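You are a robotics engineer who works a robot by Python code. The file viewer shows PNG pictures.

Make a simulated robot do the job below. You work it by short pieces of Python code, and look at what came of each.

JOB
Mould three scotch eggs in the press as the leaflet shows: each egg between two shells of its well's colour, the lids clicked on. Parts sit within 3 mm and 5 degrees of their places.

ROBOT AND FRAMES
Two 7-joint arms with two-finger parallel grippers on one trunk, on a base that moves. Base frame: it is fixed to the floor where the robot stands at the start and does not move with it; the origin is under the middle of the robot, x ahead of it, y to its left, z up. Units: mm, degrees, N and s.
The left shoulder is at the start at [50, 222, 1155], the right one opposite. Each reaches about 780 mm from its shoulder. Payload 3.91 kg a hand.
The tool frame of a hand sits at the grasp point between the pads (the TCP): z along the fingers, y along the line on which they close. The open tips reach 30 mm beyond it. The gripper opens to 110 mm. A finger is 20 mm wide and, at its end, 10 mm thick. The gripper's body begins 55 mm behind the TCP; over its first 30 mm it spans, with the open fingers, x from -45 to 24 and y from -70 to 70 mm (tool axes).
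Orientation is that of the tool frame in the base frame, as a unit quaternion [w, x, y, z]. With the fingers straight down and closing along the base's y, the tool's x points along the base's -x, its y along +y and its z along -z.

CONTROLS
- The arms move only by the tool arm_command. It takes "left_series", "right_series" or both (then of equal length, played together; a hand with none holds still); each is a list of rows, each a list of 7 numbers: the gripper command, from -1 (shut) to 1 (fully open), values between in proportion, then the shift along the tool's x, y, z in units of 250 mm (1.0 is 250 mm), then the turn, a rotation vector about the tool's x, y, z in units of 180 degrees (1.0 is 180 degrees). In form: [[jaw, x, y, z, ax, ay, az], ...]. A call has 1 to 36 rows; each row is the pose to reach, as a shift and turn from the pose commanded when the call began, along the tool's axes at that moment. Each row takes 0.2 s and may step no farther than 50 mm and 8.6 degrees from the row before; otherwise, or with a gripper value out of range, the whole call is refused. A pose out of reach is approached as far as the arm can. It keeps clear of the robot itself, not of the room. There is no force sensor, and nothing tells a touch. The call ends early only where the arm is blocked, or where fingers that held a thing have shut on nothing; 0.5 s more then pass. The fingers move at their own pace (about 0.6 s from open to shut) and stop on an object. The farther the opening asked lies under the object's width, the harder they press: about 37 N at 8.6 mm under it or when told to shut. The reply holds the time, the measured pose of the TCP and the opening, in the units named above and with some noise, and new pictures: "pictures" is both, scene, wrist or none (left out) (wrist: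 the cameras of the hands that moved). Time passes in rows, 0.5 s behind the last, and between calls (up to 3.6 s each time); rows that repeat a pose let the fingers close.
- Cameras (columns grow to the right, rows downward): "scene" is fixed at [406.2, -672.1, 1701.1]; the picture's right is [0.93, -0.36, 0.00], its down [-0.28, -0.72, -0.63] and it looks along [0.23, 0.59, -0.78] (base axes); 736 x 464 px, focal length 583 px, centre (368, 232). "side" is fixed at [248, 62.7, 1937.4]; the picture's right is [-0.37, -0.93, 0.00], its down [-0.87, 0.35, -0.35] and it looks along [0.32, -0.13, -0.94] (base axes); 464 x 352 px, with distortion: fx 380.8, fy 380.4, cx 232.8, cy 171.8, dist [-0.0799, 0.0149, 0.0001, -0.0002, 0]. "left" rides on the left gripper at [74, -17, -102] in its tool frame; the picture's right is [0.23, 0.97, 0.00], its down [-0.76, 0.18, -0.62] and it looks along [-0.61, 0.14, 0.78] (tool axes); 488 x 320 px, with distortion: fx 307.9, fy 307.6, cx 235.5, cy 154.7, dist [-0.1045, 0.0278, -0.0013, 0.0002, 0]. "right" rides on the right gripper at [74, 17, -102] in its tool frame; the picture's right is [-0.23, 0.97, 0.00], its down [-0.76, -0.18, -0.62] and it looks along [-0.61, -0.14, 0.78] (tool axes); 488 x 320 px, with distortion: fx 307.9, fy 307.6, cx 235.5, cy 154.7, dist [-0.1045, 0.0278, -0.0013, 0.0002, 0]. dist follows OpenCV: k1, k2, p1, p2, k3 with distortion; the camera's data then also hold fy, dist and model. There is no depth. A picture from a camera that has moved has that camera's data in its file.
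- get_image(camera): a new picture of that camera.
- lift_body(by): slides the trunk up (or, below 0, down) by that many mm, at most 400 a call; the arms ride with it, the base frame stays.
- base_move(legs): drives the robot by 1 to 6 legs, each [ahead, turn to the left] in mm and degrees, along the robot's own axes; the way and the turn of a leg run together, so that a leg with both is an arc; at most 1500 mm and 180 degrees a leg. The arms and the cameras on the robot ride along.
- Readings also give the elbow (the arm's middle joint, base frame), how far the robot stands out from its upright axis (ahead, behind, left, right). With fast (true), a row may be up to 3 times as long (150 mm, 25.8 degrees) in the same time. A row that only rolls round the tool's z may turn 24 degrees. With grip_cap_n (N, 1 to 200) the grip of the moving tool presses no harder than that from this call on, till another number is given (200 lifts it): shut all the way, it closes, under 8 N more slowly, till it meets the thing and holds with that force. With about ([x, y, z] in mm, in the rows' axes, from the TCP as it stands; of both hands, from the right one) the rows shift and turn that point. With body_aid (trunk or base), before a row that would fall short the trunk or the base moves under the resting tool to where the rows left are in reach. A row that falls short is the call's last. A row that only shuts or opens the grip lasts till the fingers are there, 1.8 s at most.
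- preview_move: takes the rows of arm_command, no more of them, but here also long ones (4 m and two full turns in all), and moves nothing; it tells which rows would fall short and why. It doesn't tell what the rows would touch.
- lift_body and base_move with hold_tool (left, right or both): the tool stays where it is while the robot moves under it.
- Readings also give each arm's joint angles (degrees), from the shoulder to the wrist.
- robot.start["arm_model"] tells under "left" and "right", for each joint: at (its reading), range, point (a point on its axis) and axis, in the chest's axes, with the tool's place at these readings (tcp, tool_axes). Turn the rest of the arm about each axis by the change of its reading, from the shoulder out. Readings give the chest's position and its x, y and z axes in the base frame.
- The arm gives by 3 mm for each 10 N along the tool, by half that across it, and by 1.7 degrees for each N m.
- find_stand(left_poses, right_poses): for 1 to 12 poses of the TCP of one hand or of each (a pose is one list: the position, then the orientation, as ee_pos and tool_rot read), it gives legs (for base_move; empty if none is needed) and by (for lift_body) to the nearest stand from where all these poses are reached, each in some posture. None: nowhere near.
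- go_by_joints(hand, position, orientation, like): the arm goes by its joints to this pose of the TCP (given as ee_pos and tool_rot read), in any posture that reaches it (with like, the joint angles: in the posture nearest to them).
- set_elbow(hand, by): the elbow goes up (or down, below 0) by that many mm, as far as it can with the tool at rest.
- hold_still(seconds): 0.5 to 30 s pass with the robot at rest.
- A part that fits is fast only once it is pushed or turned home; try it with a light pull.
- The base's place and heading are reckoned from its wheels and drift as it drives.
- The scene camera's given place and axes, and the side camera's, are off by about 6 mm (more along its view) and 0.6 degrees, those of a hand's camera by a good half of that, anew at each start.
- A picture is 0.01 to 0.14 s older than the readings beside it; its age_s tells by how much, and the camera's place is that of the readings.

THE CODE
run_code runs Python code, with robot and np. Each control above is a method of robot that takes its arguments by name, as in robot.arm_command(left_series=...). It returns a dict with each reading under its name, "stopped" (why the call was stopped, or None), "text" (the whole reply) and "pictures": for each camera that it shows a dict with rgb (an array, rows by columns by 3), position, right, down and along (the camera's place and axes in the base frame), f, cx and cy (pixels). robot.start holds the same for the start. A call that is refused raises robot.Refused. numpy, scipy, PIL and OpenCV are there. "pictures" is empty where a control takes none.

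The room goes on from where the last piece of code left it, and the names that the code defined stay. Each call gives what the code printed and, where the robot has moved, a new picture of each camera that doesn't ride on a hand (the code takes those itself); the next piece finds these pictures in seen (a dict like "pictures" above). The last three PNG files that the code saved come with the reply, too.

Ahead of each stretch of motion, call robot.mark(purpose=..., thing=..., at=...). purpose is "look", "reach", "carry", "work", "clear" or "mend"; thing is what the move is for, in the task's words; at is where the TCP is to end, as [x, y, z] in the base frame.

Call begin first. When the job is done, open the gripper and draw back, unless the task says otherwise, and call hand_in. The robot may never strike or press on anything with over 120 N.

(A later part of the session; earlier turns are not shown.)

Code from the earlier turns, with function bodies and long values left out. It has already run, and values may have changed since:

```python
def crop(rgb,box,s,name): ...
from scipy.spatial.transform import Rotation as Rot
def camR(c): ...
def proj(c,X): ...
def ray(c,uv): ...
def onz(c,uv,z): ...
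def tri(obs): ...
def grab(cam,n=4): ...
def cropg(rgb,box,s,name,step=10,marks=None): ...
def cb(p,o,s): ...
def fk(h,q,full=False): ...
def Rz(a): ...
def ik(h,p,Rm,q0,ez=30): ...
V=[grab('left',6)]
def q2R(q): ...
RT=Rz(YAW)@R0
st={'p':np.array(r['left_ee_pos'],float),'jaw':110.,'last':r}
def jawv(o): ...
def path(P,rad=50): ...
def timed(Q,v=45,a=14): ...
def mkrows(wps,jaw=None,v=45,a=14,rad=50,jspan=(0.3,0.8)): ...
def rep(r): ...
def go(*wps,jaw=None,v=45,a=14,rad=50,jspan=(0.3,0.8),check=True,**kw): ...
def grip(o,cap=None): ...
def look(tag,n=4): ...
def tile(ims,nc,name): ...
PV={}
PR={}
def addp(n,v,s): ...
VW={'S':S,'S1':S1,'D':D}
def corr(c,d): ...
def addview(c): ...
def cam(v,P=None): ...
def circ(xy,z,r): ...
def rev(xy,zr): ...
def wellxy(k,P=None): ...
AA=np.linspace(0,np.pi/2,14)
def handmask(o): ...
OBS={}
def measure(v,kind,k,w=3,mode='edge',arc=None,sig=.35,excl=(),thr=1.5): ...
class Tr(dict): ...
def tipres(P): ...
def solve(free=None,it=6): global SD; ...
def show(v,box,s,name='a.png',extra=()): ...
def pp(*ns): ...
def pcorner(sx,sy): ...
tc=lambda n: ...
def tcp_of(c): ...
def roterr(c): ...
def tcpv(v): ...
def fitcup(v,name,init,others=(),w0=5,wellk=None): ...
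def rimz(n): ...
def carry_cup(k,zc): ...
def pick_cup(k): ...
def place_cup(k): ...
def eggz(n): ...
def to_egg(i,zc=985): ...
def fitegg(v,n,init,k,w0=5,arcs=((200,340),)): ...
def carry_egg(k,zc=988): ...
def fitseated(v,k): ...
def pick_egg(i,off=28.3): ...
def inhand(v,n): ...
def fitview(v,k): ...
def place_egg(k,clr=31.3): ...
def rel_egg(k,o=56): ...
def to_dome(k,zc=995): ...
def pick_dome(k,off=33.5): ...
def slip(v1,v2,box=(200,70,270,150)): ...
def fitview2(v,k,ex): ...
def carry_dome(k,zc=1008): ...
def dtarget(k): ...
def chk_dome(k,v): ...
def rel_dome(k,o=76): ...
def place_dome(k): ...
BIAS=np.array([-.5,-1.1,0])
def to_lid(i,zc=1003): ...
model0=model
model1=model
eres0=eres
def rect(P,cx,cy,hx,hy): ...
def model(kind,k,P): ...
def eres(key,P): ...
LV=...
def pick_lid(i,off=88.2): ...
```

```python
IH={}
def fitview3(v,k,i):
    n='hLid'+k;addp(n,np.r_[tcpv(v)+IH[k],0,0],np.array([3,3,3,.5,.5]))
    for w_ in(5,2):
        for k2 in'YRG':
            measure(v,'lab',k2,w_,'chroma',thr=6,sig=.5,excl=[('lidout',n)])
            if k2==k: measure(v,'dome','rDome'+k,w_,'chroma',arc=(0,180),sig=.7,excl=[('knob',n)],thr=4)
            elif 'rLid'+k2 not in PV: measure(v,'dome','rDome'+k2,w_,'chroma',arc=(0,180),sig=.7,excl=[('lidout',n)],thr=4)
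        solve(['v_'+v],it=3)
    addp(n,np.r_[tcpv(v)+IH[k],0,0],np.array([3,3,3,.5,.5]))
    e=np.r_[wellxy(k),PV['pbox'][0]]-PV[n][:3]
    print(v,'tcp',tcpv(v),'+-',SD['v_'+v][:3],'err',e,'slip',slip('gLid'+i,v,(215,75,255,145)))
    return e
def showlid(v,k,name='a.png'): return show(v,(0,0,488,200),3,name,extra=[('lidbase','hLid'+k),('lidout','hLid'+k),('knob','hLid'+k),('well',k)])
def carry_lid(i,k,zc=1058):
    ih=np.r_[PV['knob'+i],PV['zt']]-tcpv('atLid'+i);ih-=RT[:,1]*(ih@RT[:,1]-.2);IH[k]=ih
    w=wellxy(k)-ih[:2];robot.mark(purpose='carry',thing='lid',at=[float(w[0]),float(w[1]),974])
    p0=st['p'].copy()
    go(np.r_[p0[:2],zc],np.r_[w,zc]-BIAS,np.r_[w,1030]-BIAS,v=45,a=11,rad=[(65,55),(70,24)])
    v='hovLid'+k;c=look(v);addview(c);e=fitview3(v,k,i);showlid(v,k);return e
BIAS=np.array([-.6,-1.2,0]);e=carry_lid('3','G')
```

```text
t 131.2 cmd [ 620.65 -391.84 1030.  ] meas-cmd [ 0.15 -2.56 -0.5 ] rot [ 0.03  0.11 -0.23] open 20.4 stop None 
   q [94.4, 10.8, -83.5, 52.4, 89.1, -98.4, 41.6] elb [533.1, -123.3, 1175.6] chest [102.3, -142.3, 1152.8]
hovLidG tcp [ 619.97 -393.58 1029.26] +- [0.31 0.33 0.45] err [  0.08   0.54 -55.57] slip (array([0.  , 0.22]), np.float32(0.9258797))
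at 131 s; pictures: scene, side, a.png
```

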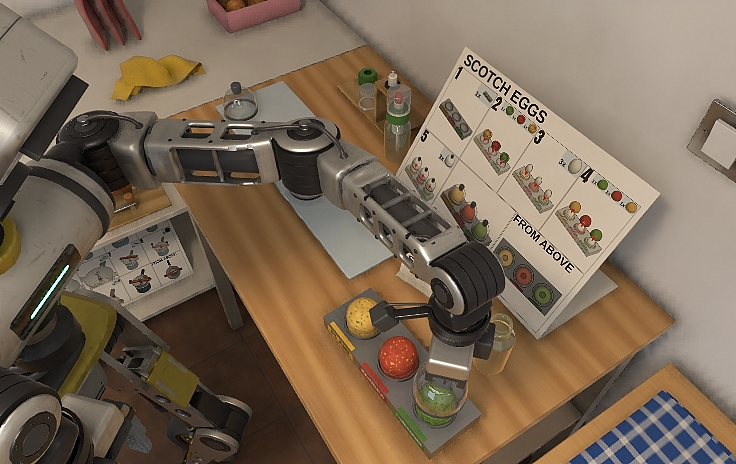

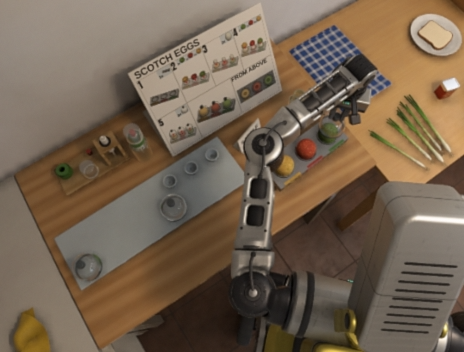

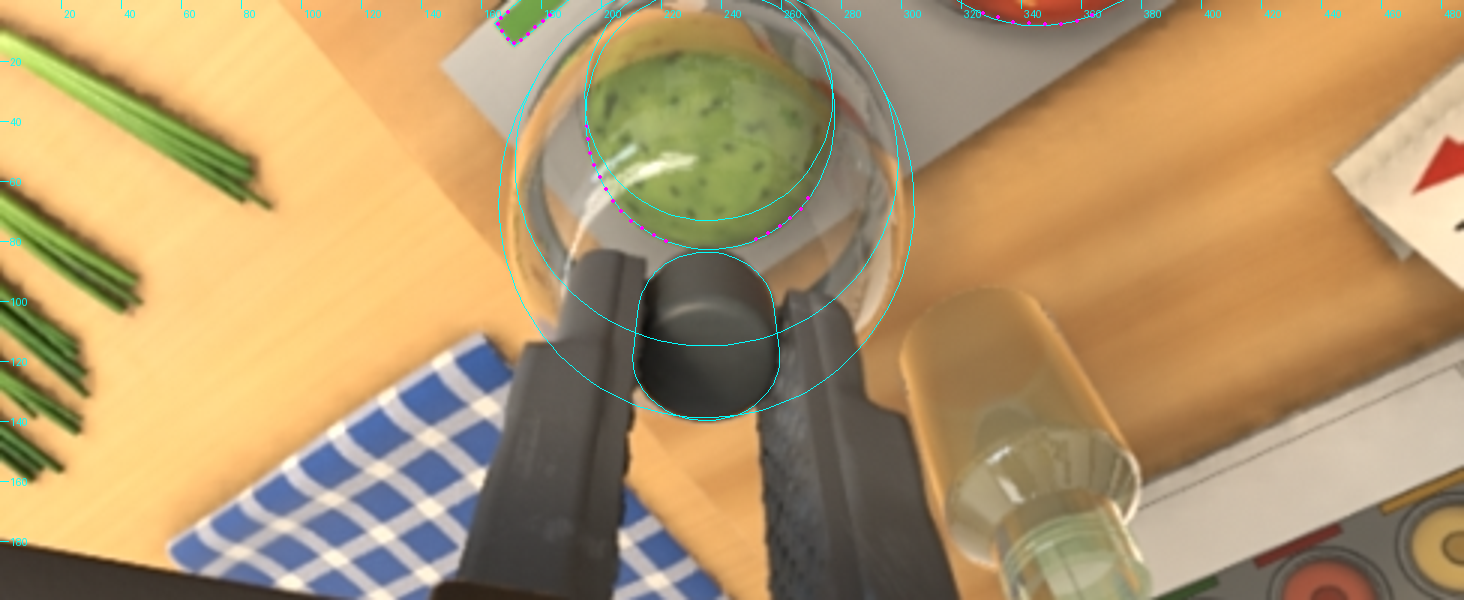

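```python
def lidstep(d,tag,k,i,v_=16,a_=7,name='a.png'):
    go(st['p']+d,v=v_,a=a_)
    v=tag+k;c=look(v);addview(c);e=fitview3(v,k,i);showlid(v,k,name);print('lag z',tcpv(v)[2]-st['p'][2]);return e
e=lidstep(e+[0,0,8],'lowLid','G','3')
```

```text
t 132.6 cmd [ 620.74 -391.3   982.43] meas-cmd [-0.74 -1.9   1.57] rot [ 0.07  0.22 -0.23] open 20.4 stop None 
   q [89.9, 12.1, -85.8, 54.9, 87.7, -93.5, 42.6] elb [537.2, -117.7, 1155.7] chest [102.2, -141.6, 1155.0]
lowLidG tcp [ 619.61 -392.32  981.53] +- [0.28 0.24 0.28] err [ 0.44 -0.72 -7.84] slip (array([-0.22,  0.22]), np.float32(0.87314165))
lag z -0.8991102628846193
at 133 s; pictures: scene, side, a.png
```

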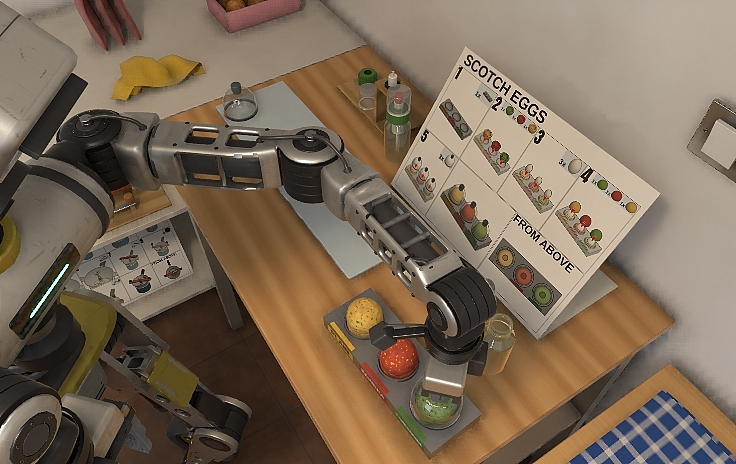

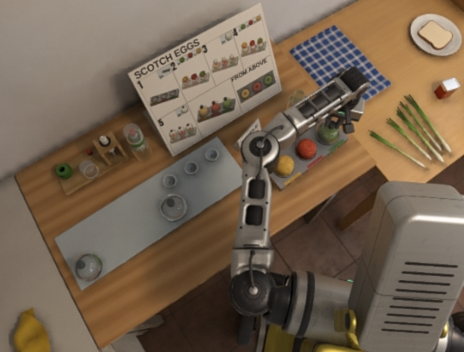

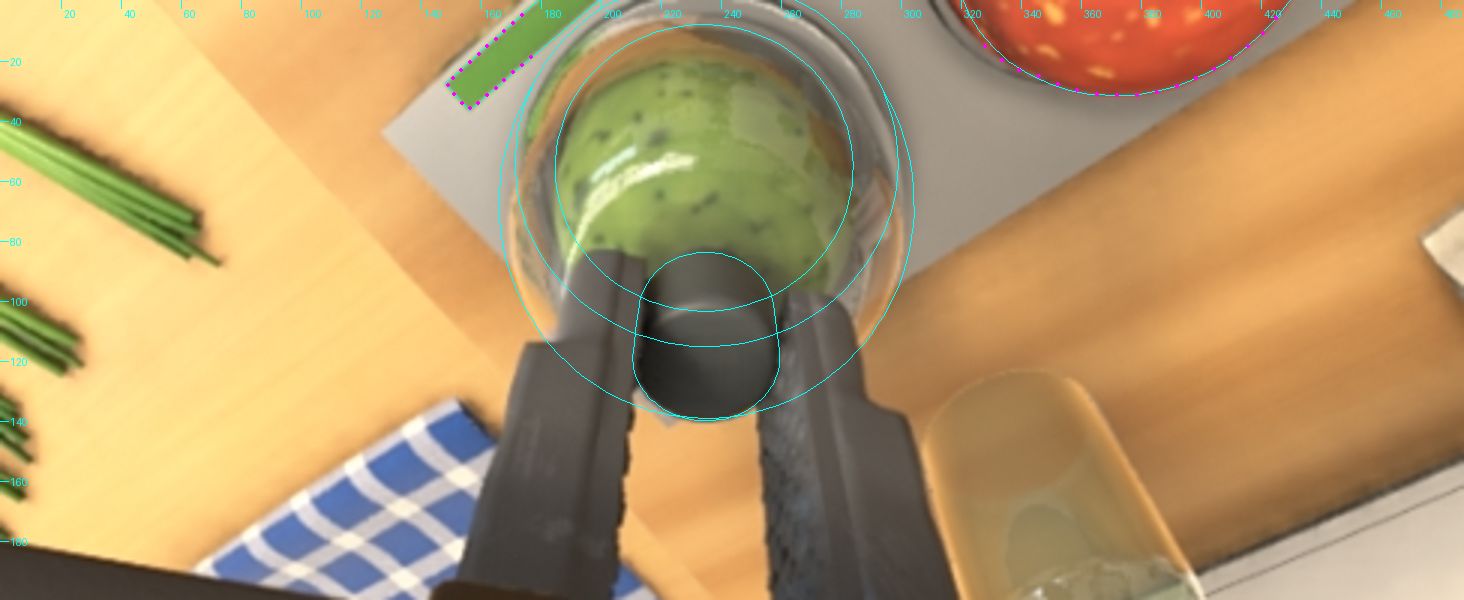

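```python
robot.mark(purpose='work',thing='lid (press home)',at=[620,-393,973])
e=lidstep(e+[0,0,-6.5],'prLid','G','3',4,3)
```

```text
t 133.8 cmd [ 621.18 -392.02  968.09] meas-cmd [-1.68  0.12 10.21] rot [ 0.07  0.22 -0.09] open 20.4 stop None 
   q [89.2, 11.7, -85.7, 54.3, 87.3, -93.0, 42.3] elb [537.2, -120.1, 1148.2] chest [102.0, -141.8, 1155.4]
prLidG tcp [ 619.32 -392.91  976.86] +- [0.19 0.24 0.26] err [ 0.73 -0.13 -3.17] slip (array([-0.11,  0.22]), np.float32(0.8533731))
lag z 8.773708702430667
at 134 s; pictures: scene, side, a.png
```

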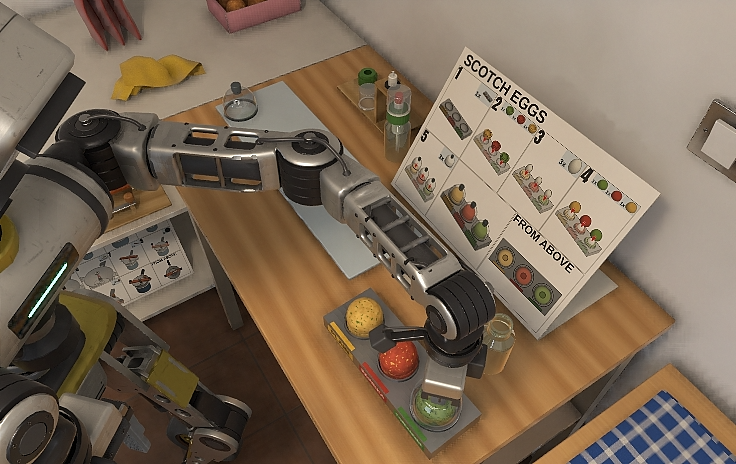

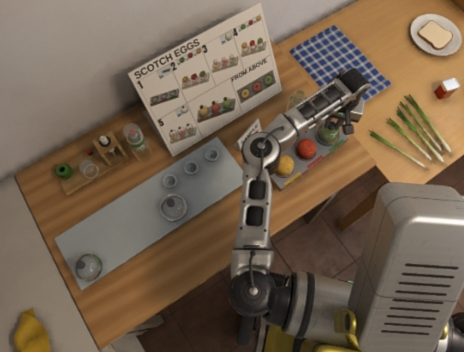

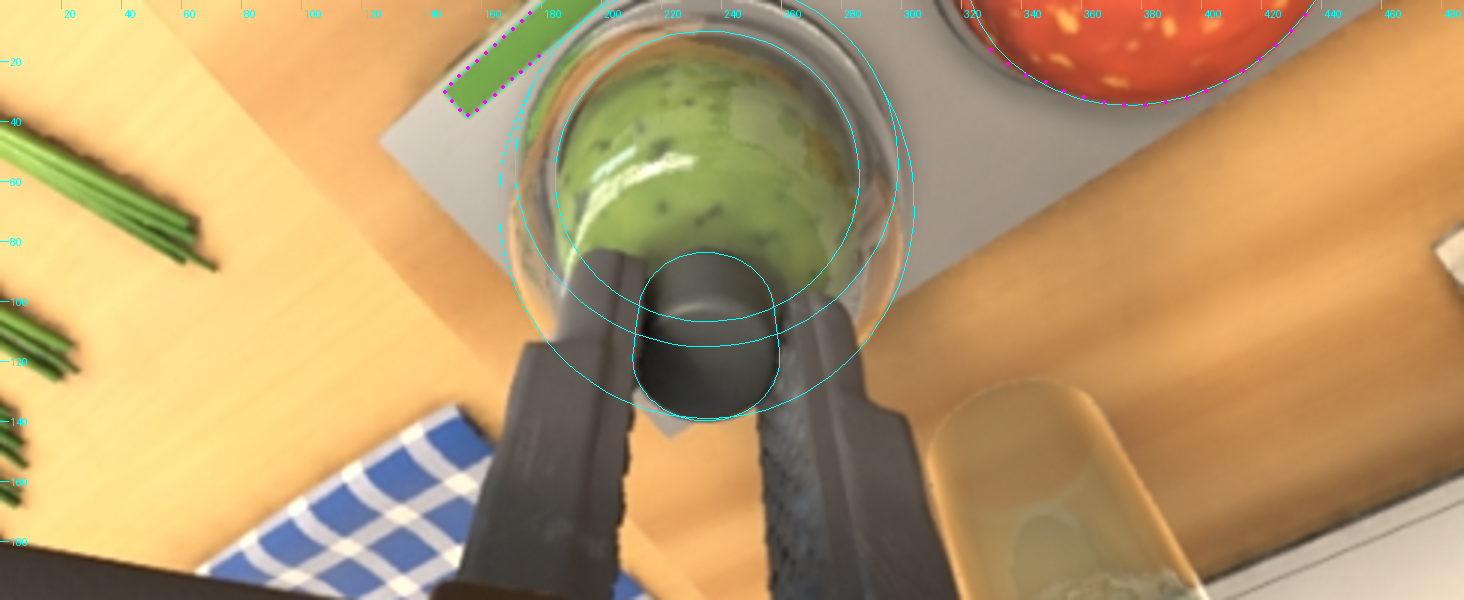

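```python
c3=lambda p:cb(p,(0,0),3)
print('tray_fr',tri([(cam('preCupY'),c3((819,533))),(cam('preCupY2'),c3((716,604))),(cam('hovCupY'),c3((1324,517))),(cam('preEgg3'),c3((648,445))),(cam('hovDomeY'),c3((1342,536))),(cam('inDomeY'),c3((1403,608)))]))
print('tray_nr',tri([(cam('preCupY'),c3((434,66))),(cam('preCupY2'),c3((205,83))),(cam('hovCupY'),c3((1164,20))),(cam('atCupY'),c3((332,165))),(cam('relCupY'),c3((1284,92))),(cam('start'),cb((724,331),(240,40),5.5))]))
print('press_fl',tri([(cam('preCupY'),c3((297,271))),(cam('preCupY2'),c3((58,322))),(cam('hovCupY'),c3((1016,230))),(cam('atCupY'),c3((165,424))),(cam('relCupY'),c3((1101,351)))]))
print('press_fl foot',tri([(cam('preCupY'),c3((333,222))),(cam('preCupY2'),c3((122,260))),(cam('atCupY'),c3((224,345)))]))
VW['S7']=grab('scene',8)
tile([show('S7',(395,365,480,450),9,extra=[('lidbase','hLidG'),('well','G')]),show('S7',(395,365,480,450),9)],2,'a.png')
```

```text
tray_fr (array([749.48, -80.12, 862.13]), [array([0.3, 0.4]), array([-0.2, -0. ]), array([1.3, 0.6]), array([-0.2,  0.5]), array([-0.7, -1. ]), array([-0.6, -0.5])])
tray_nr (array([ 579.87, -120.29,  861.12]), [array([-0.5,  0.4]), array([ 0.2, -0.5]), array([0.6, 1.1]), array([-0.1, -1.2]), array([-1. , -0.3]), array([0.2, 0.2])])
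press_fl (array([ 603.58, -163.99,  886.47]), [array([ 0.2, -0.5]), array([-0.5,  0. ]), array([1. , 0.5]), array([-0.1, -0.6]), array([-1.3,  0.5])])
press_fl foot (array([ 603.85, -164.86,  858.87]), [array([ 0.1, -0.1]), array([0.1, 0.2]), array([-0.2, -0.2])])
at 134 s; pictures: a.png
```

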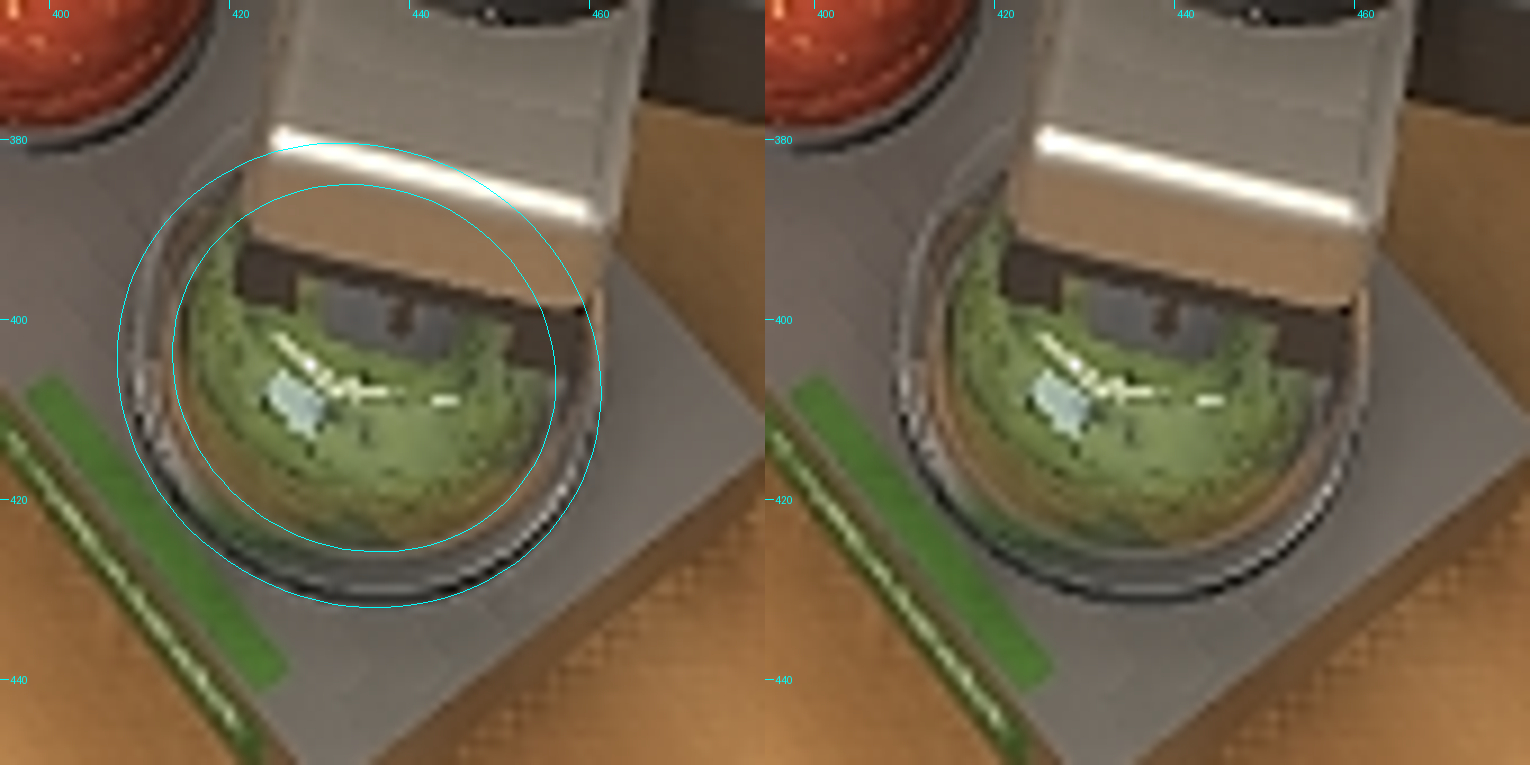

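```python
robot.mark(purpose='work',thing='lid (light pull to check the click)',at=[620,-393,980])
e=lidstep(np.array([0,0,980.8-st['p'][2]]),'pullLid','G','3',6,4)
print(tcp_of(V[-1]),tcp_of(V[-2]),tcp_of(V[-3]))
print('press shift in picture',slip('prLidG','pullLidG',(120,16,165,60)),slip('prLidG','lowLidG',(120,16,165,60)))
VW['S8']=grab('scene',8);print('press in scene',slip('S7','S8',(395,432,470,448)))
```

```text
t 134.8 cmd [ 621.18 -392.02  980.8 ] meas-cmd [-1.58  0.12 -2.4 ] rot [ 0.1   0.33 -0.09] open 20.4 stop None 
   q [89.3, 11.9, -85.5, 54.8, 87.2, -93.3, 42.6] elb [534.7, -116.3, 1153.8] chest [103.0, -143.0, 1155.6]
pullLidG tcp [ 619.44 -393.01  976.84] +- [0.19 0.24 0.24] err [ 0.61 -0.03 -3.15] slip (array([-0.22,  0.22]), np.float32(0.8522731))
lag z -3.9614090373236195
[ 619.81 -393.48  976.92] [ 619.67 -393.4   976.86] [ 619.11 -393.03  981.12]
press shift in picture (array([-0.44,  0.44]), np.float32(1.0118164)) (array([ 0.67, -2.33]), np.float32(0.9966401))
press in scene (array([0.11, 0.11]), np.float32(0.99279577))
at 135 s; pictures: scene, side, a.png
```

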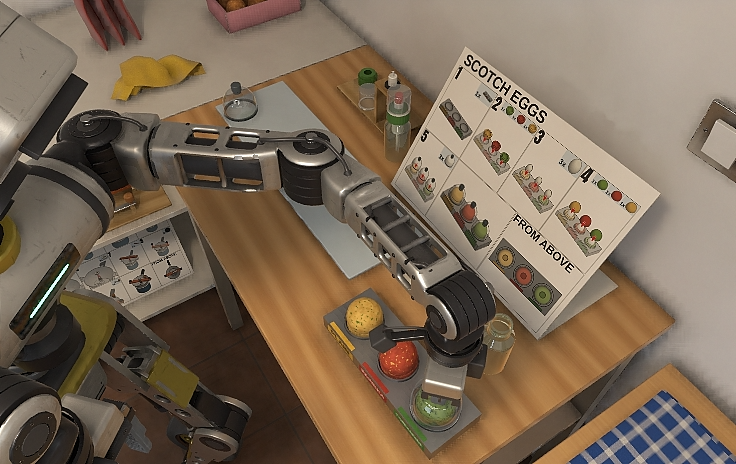

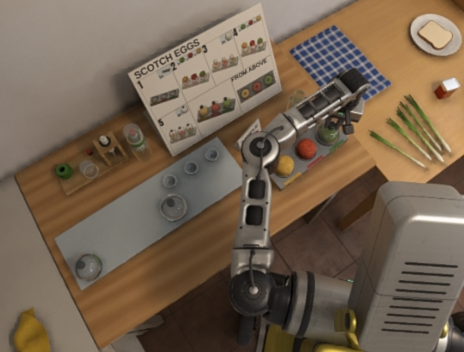

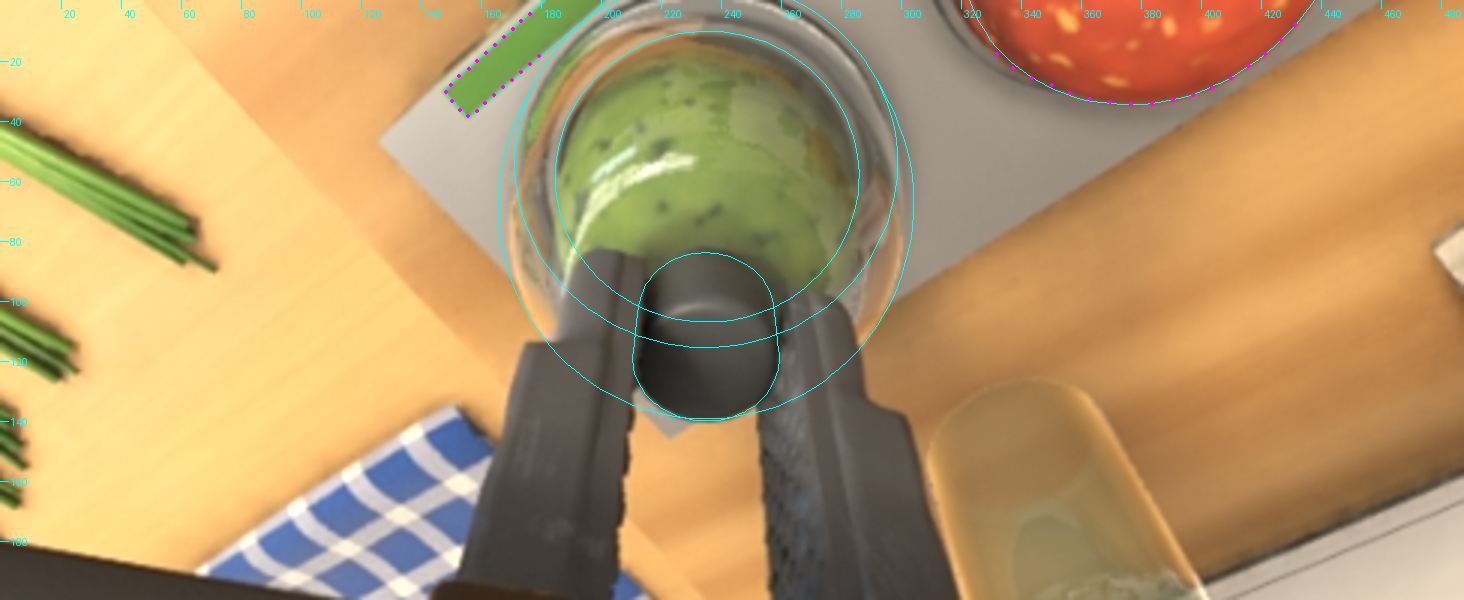

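```python
def rel_lid(k,i):
    robot.mark(purpose='clear',thing='lid',at=[float(x) for x in st['p']])
    seat=PV['hLid'+k].copy()
    grip(46)
    v='relLid'+k;c=look(v);addview(c);fitview3(v,k,i)
    n='rLid'+k;addp(n,seat,np.array([2,2,2,.5,.5]))
    for w_ in(4,2): measure(v,'knob',n,w_,'up',thr=3);solve([n],3)
    print('hand z',tcpv(v)[2],'lid',PV[n],'seat',seat,'well',wellxy(k))
    show(v,(0,0,488,200),3,'b.png')
rel_lid('G','3')
```

```text
t 135.4 cmd [ 621.18 -392.02  980.8 ] meas-cmd [-0.58 -1.18  0.9 ] rot [-0.14 -0.08 -0.2 ] open 46.5 stop None 
   q [89.6, 12.1, -85.4, 55.1, 87.0, -93.2, 42.8] elb [536.4, -118.7, 1155.6] chest [103.0, -143.0, 1156.0]
relLidG tcp [ 620.39 -393.08  979.86] +- [0.17 0.25 0.3 ] err [-0.33  0.05 -6.17] slip (array([-0.67, -6.22]), np.float32(0.7373745))
hand z 979.862481420209 lid [ 617.23 -391.91  891.7    -0.32    0.08] seat [ 618.69 -392.26  889.81    0.      0.  ] well [ 619.31 -392.29]
at 135 s; pictures: scene, side, b.png
```

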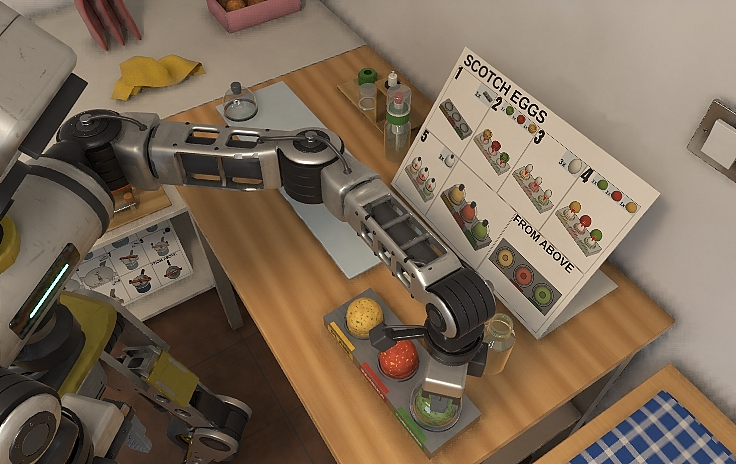

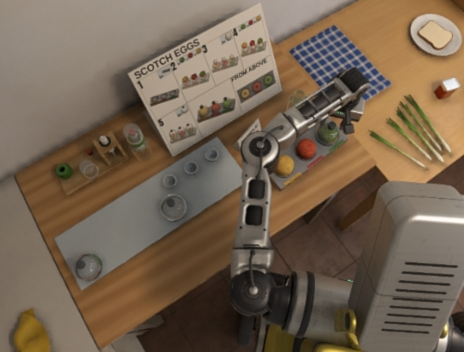

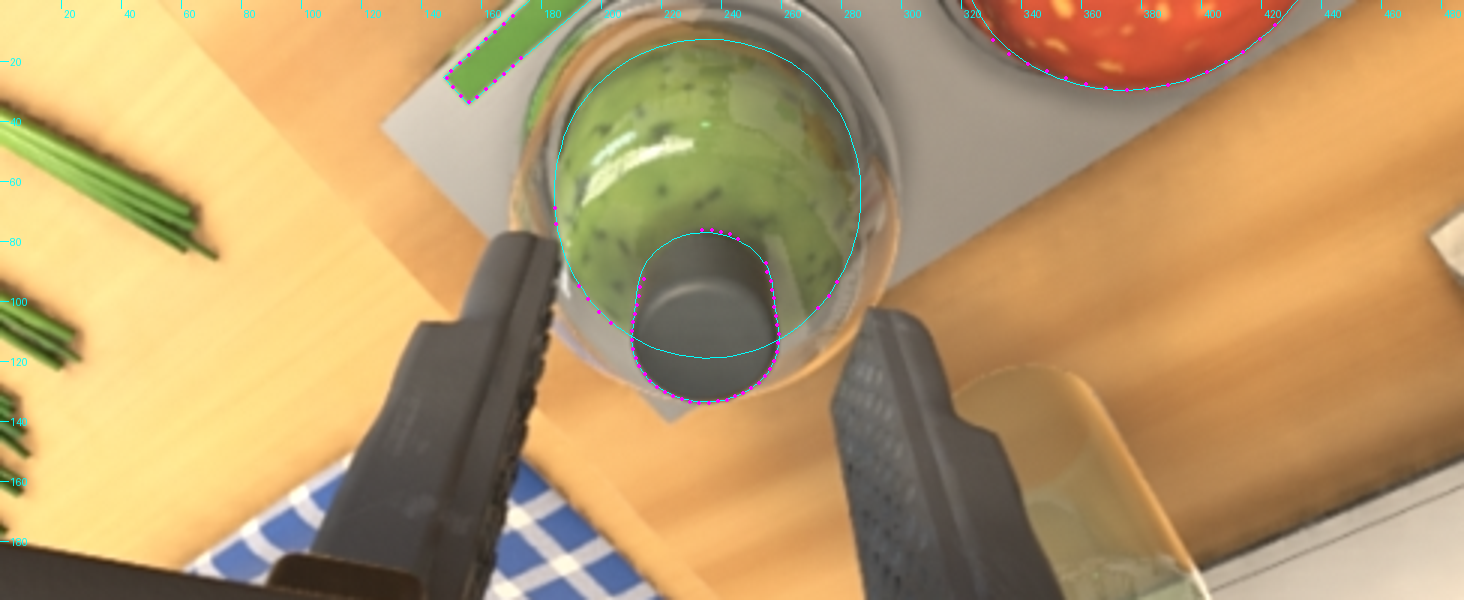

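```python
def fit_knob(i):
    v='preLid'+i;n='knob'+i
    for w_ in(7,2):
        measure(v,'knob',n,w_,'up',thr=4);solve([n,'v_'+v],3)
    print(PV[n],tcpv(v),len(OBS[(v,'knob',n)][0]),np.median(abs(eres((v,'knob',n),PV))))
    assert len(OBS[(v,'knob',n)][0])>35 and np.linalg.norm(PV[n]-tcpv(v)[:2])<5 and np.median(abs(eres((v,'knob',n),PV)))<1
to_lid('2',1025);fit_knob('2');pick_lid('2');e=carry_lid('2','R')
```

```text
t 139.0 cmd [574.81 119.86 978.7 ] meas-cmd [-0.21 -2.06 -1.3 ] rot [ 0.03  0.11 -0.09] open 46.5 stop None 
   q [89.1, 112.0, -86.8, 120.7, 91.6, -91.9, 8.7] elb [350.1, 300.8, 1158.2] chest [102.9, -143.0, 1155.3]
[574.41 119.14] [574.08 118.84 974.97] 49 0.1811721094651233
t 139.9 cmd [575.13 120.17 958.96] meas-cmd [-0.83 -1.87 -1.86] rot [ 0.03  0.11 -0.09] open 46.5 stop None 
   q [87.5, 111.9, -89.5, 120.5, 89.9, -88.1, 8.5] elb [349.4, 297.0, 1160.6] chest [103.0, -143.0, 1155.3]
lid-tcp [ -0.86  -0.16 -89.46] 0.25702496604952785
t 140.7 cmd [575.13 120.17 958.96] meas-cmd [-0.93 -1.87 -1.86] rot [ 0.03  0.11 -0.09] open 20.3 stop None 
   q [87.5, 111.9, -89.5, 120.5, 89.9, -88.0, 8.5] elb [349.4, 297.0, 1160.6] chest [102.9, -143.0, 1155.3]
t 144.2 cmd [ 596.04 -307.08 1030.  ] meas-cmd [-0.24 -0.32 -1.2 ] rot [ 0.03  0.11 -0.09] open 20.3 stop None 
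   q [93.0, 30.3, -81.9, 83.2, 91.6, -99.9, 53.1] elb [566.0, -28.6, 1170.6] chest [102.9, -141.2, 1152.8]
hovLidR tcp [ 595.21 -308.53 1027.85] +- [0.2  0.17 0.32] err [  0.23   0.26 -51.74] slip (array([-0.22,  0.22]), np.float32(0.90363705))
at 144 s; pictures: scene, side, b.png, a.png
```

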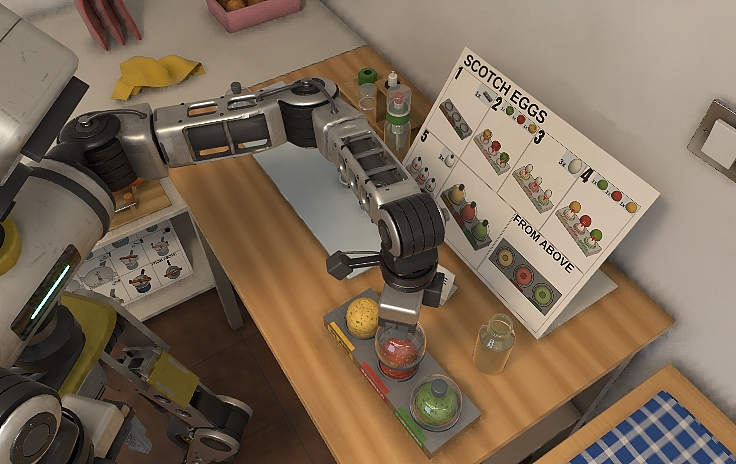

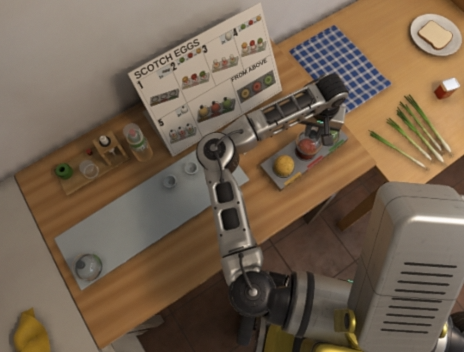

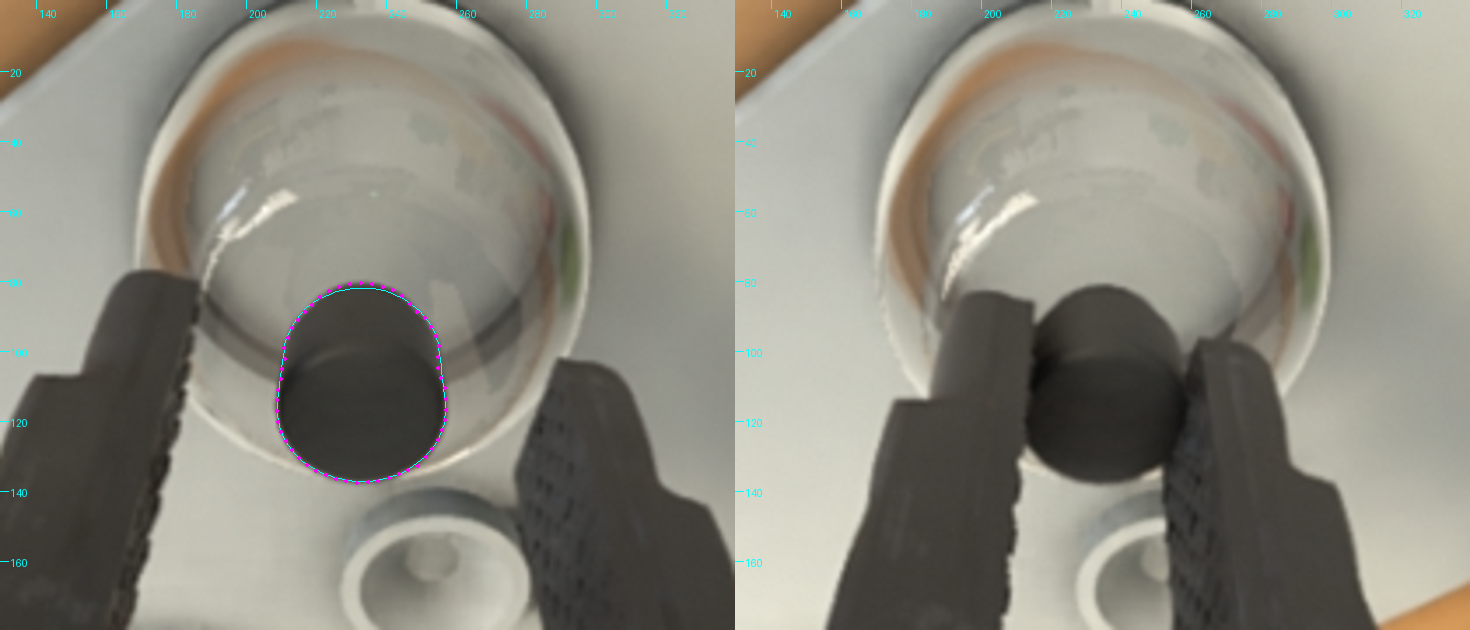

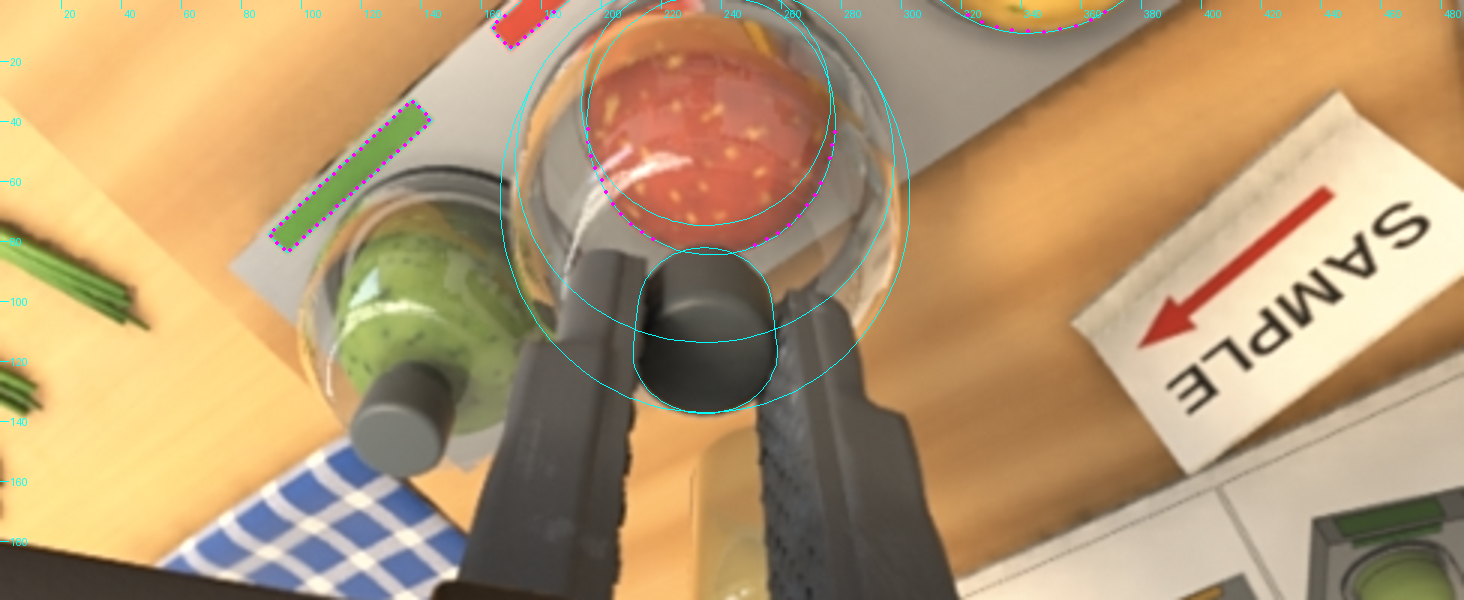

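```python
def seat_lid(e,k,i):
    w=[float(x) for x in wellxy(k)]
    e=lidstep(e+[0,0,10],'lowLid',k,i);free=tcpv('lowLid'+k)[2]-st['p'][2]
    assert np.linalg.norm(e[:2])<2.2
    robot.mark(purpose='work',thing='lid (press home)',at=w+[977])
    e=lidstep(e+[0,0,-6.3],'prLid',k,i,4,3)
    assert np.linalg.norm(e[:2])<2.2 and e[2]>-4.8
    robot.mark(purpose='work',thing='lid (light pull to check the click)',at=w+[980])
    z=tcpv('prLid'+k)[2]
    e=lidstep(np.array([0,0,z-free+3-st['p'][2]]),'pullLid',k,i,6,4)
    rise=tcpv('pullLid'+k)[2]-z;print('rise',rise,'by readings',V[-1]['meas']-V[-2]['meas'])
    return rise
rise=seat_lid(e,'R','2')
if rise<.6: rel_lid('R','2')
```

```text
t 145.5 cmd [ 596.27 -306.82  988.26] meas-cmd [-1.17 -0.78 -0.86] rot [ 0.03  0.11 -0.09] open 20.3 stop None 
   q [88.5, 31.2, -83.2, 84.8, 88.3, -96.0, 53.4] elb [565.3, -22.3, 1146.8] chest [102.9, -141.1, 1152.9]
lowLidR tcp [ 595.4  -307.09  985.65] +- [0.14 0.25 0.23] err [ 0.04 -1.19 -9.53] slip (array([-0.22,  0.22]), np.float32(0.8553322))
lag z -2.615303338953254
t 147.0 cmd [ 596.31 -308.01  972.43] meas-cmd [-1.21 -0.49  8.97] rot [ 0.11 -0.03 -0.2 ] open 20.3 stop None 
   q [87.7, 30.7, -83.4, 84.4, 87.5, -95.4, 53.3] elb [564.2, -25.1, 1141.6] chest [101.0, -141.2, 1153.0]
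prLidR tcp [ 594.5  -308.1   978.89] +- [0.14 0.22 0.21] err [ 0.94 -0.18 -2.78] slip (array([-0.22,  0.11]), np.float32(0.83273613))
lag z 6.4635734699027125
t 148.0 cmd [ 596.31 -308.01  984.51] meas-cmd [-1.21 -0.49 -3.11] rot [ 0.18  0.19 -0.2 ] open 20.3 stop None 
   q [87.7, 30.9, -83.2, 84.7, 87.7, -95.7, 53.5] elb [564.6, -24.3, 1143.8] chest [103.0, -142.2, 1152.5]
pullLidR tcp [ 594.61 -308.15  978.88] +- [0.25 0.23 0.21] err [ 0.83 -0.13 -2.77] slip (array([-0.22,  0.11]), np.float32(0.8337997))
lag z -5.628491344587587
rise -0.013188005634333422 by readings [0. 0. 0.]
t 148.8 cmd [ 596.31 -308.01  984.51] meas-cmd [ 0.19 -0.89 -0.61] rot [ 0.18  0.19 -0.2 ] open 46.0 stop None 
   q [88.0, 30.7, -83.1, 84.3, 87.9, -96.0, 53.3] elb [563.6, -27.7, 1144.6] chest [102.8, -142.3, 1152.8]
relLidR tcp [ 595.43 -308.61  982.41] +- [0.13 0.2  0.21] err [ 0.01  0.33 -6.29] slip (array([-0.33, -6.11]), np.float32(0.6572216))
hand z 982.407766837858 lid [ 593.27 -307.68  890.71   -0.39    0.22] seat [ 594.21 -307.63  889.43    0.      0.  ] well [ 595.04 -307.77]
at 149 s; pictures: scene, side, a.png, b.png
```

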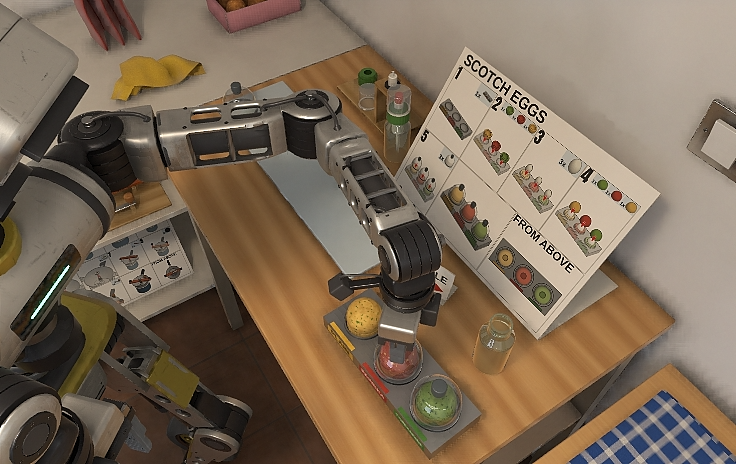

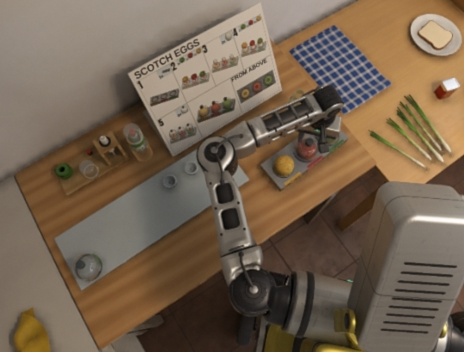

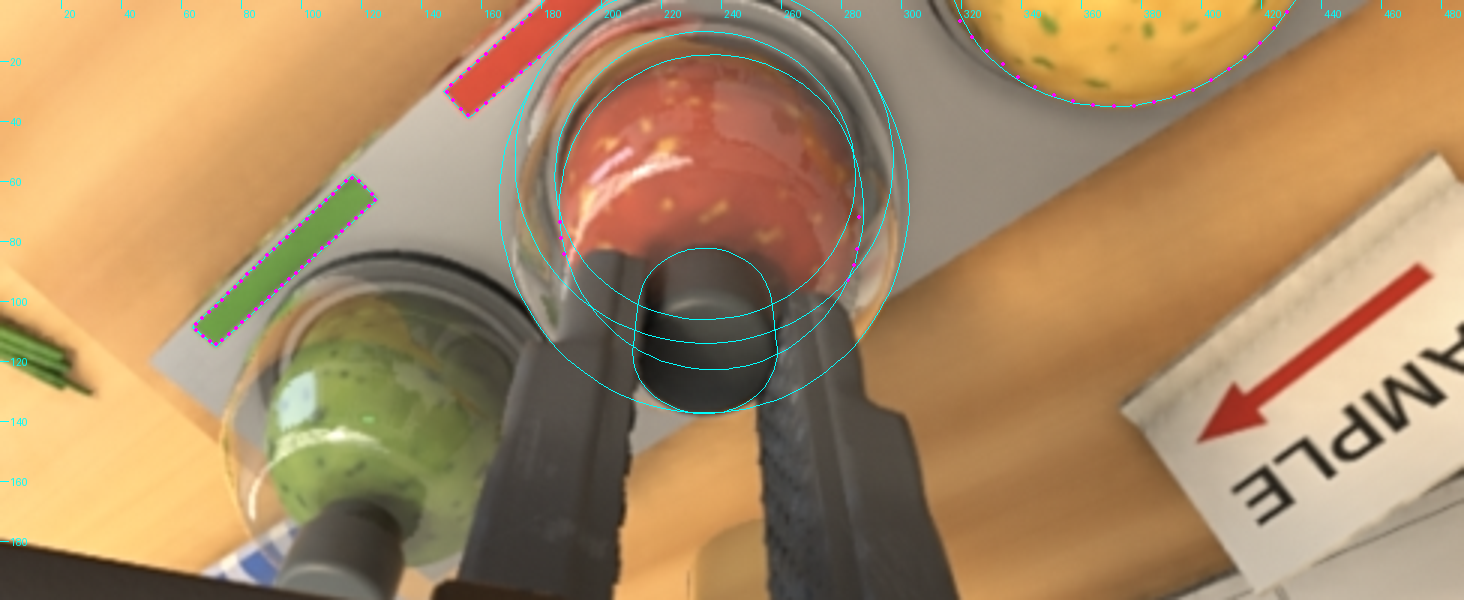

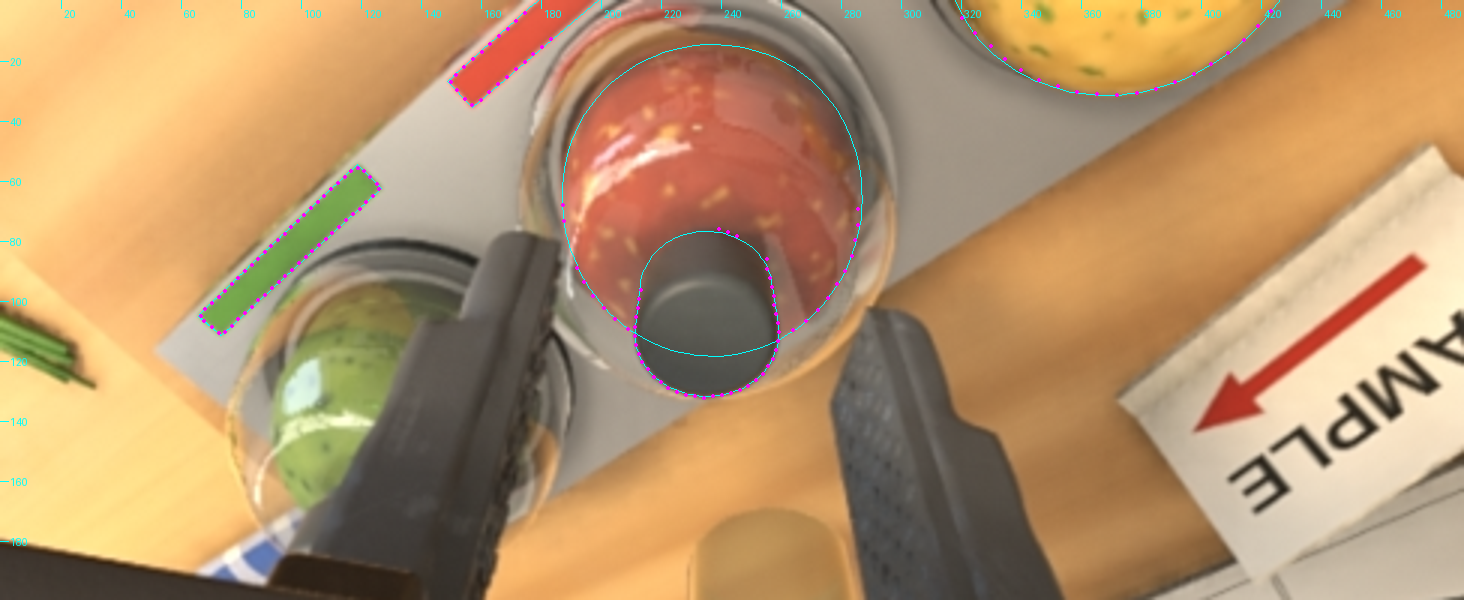

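```python
to_lid('1',1025);fit_knob('1');pick_lid('1');e=carry_lid('1','Y')
```

```text
t 153.2 cmd [500.99 397.22 978.7 ] meas-cmd [-0.09 -1.32  0.  ] rot [ 0.03  0.11 -0.23] open 46.0 stop None 
   q [90.2, 136.2, -87.5, 88.7, 89.7, -92.7, -47.7] elb [225.7, 314.7, 1156.0] chest [101.7, -141.2, 1154.0]
[500.59 396.47] [500.46 395.14 976.95] 49 0.11020901572825892
t 154.2 cmd [501.13 398.54 956.99] meas-cmd [-0.63 -0.44 -0.89] rot [ 0.14  0.08 -0.23] open 46.0 stop None 
   q [91.6, 136.1, -91.5, 87.9, 88.7, -89.6, -48.3] elb [225.7, 307.4, 1149.4] chest [101.6, -141.2, 1153.9]
lid-tcp [ -0.04  -1.66 -87.92] 0.36685931972968433
t 154.7 cmd [501.13 398.54 956.99] meas-cmd [-0.53 -0.34 -0.79] rot [ 0.14  0.08 -0.23] open 20.3 stop None 
   q [91.6, 136.1, -91.5, 87.9, 88.7, -89.5, -48.3] elb [225.7, 307.4, 1149.4] chest [101.6, -141.2, 1153.9]
t 159.3 cmd [ 570.51 -221.7  1030.  ] meas-cmd [0.69 0.   0.4 ] rot [ 0.14  0.08 -0.23] open 20.3 stop None 
   q [92.0, 46.9, -79.9, 104.5, 94.3, -101.0, 58.1] elb [562.5, 62.2, 1166.2] chest [101.6, -141.9, 1153.9]
hovLidY tcp [ 570.76 -222.5  1029.7 ] +- [0.15 0.18 0.09] err [ -0.85  -0.4  -55.13] slip (array([-0.11,  0.11]), np.float32(0.93190163))
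at 159 s; pictures: scene, side, b.png, a.png
```

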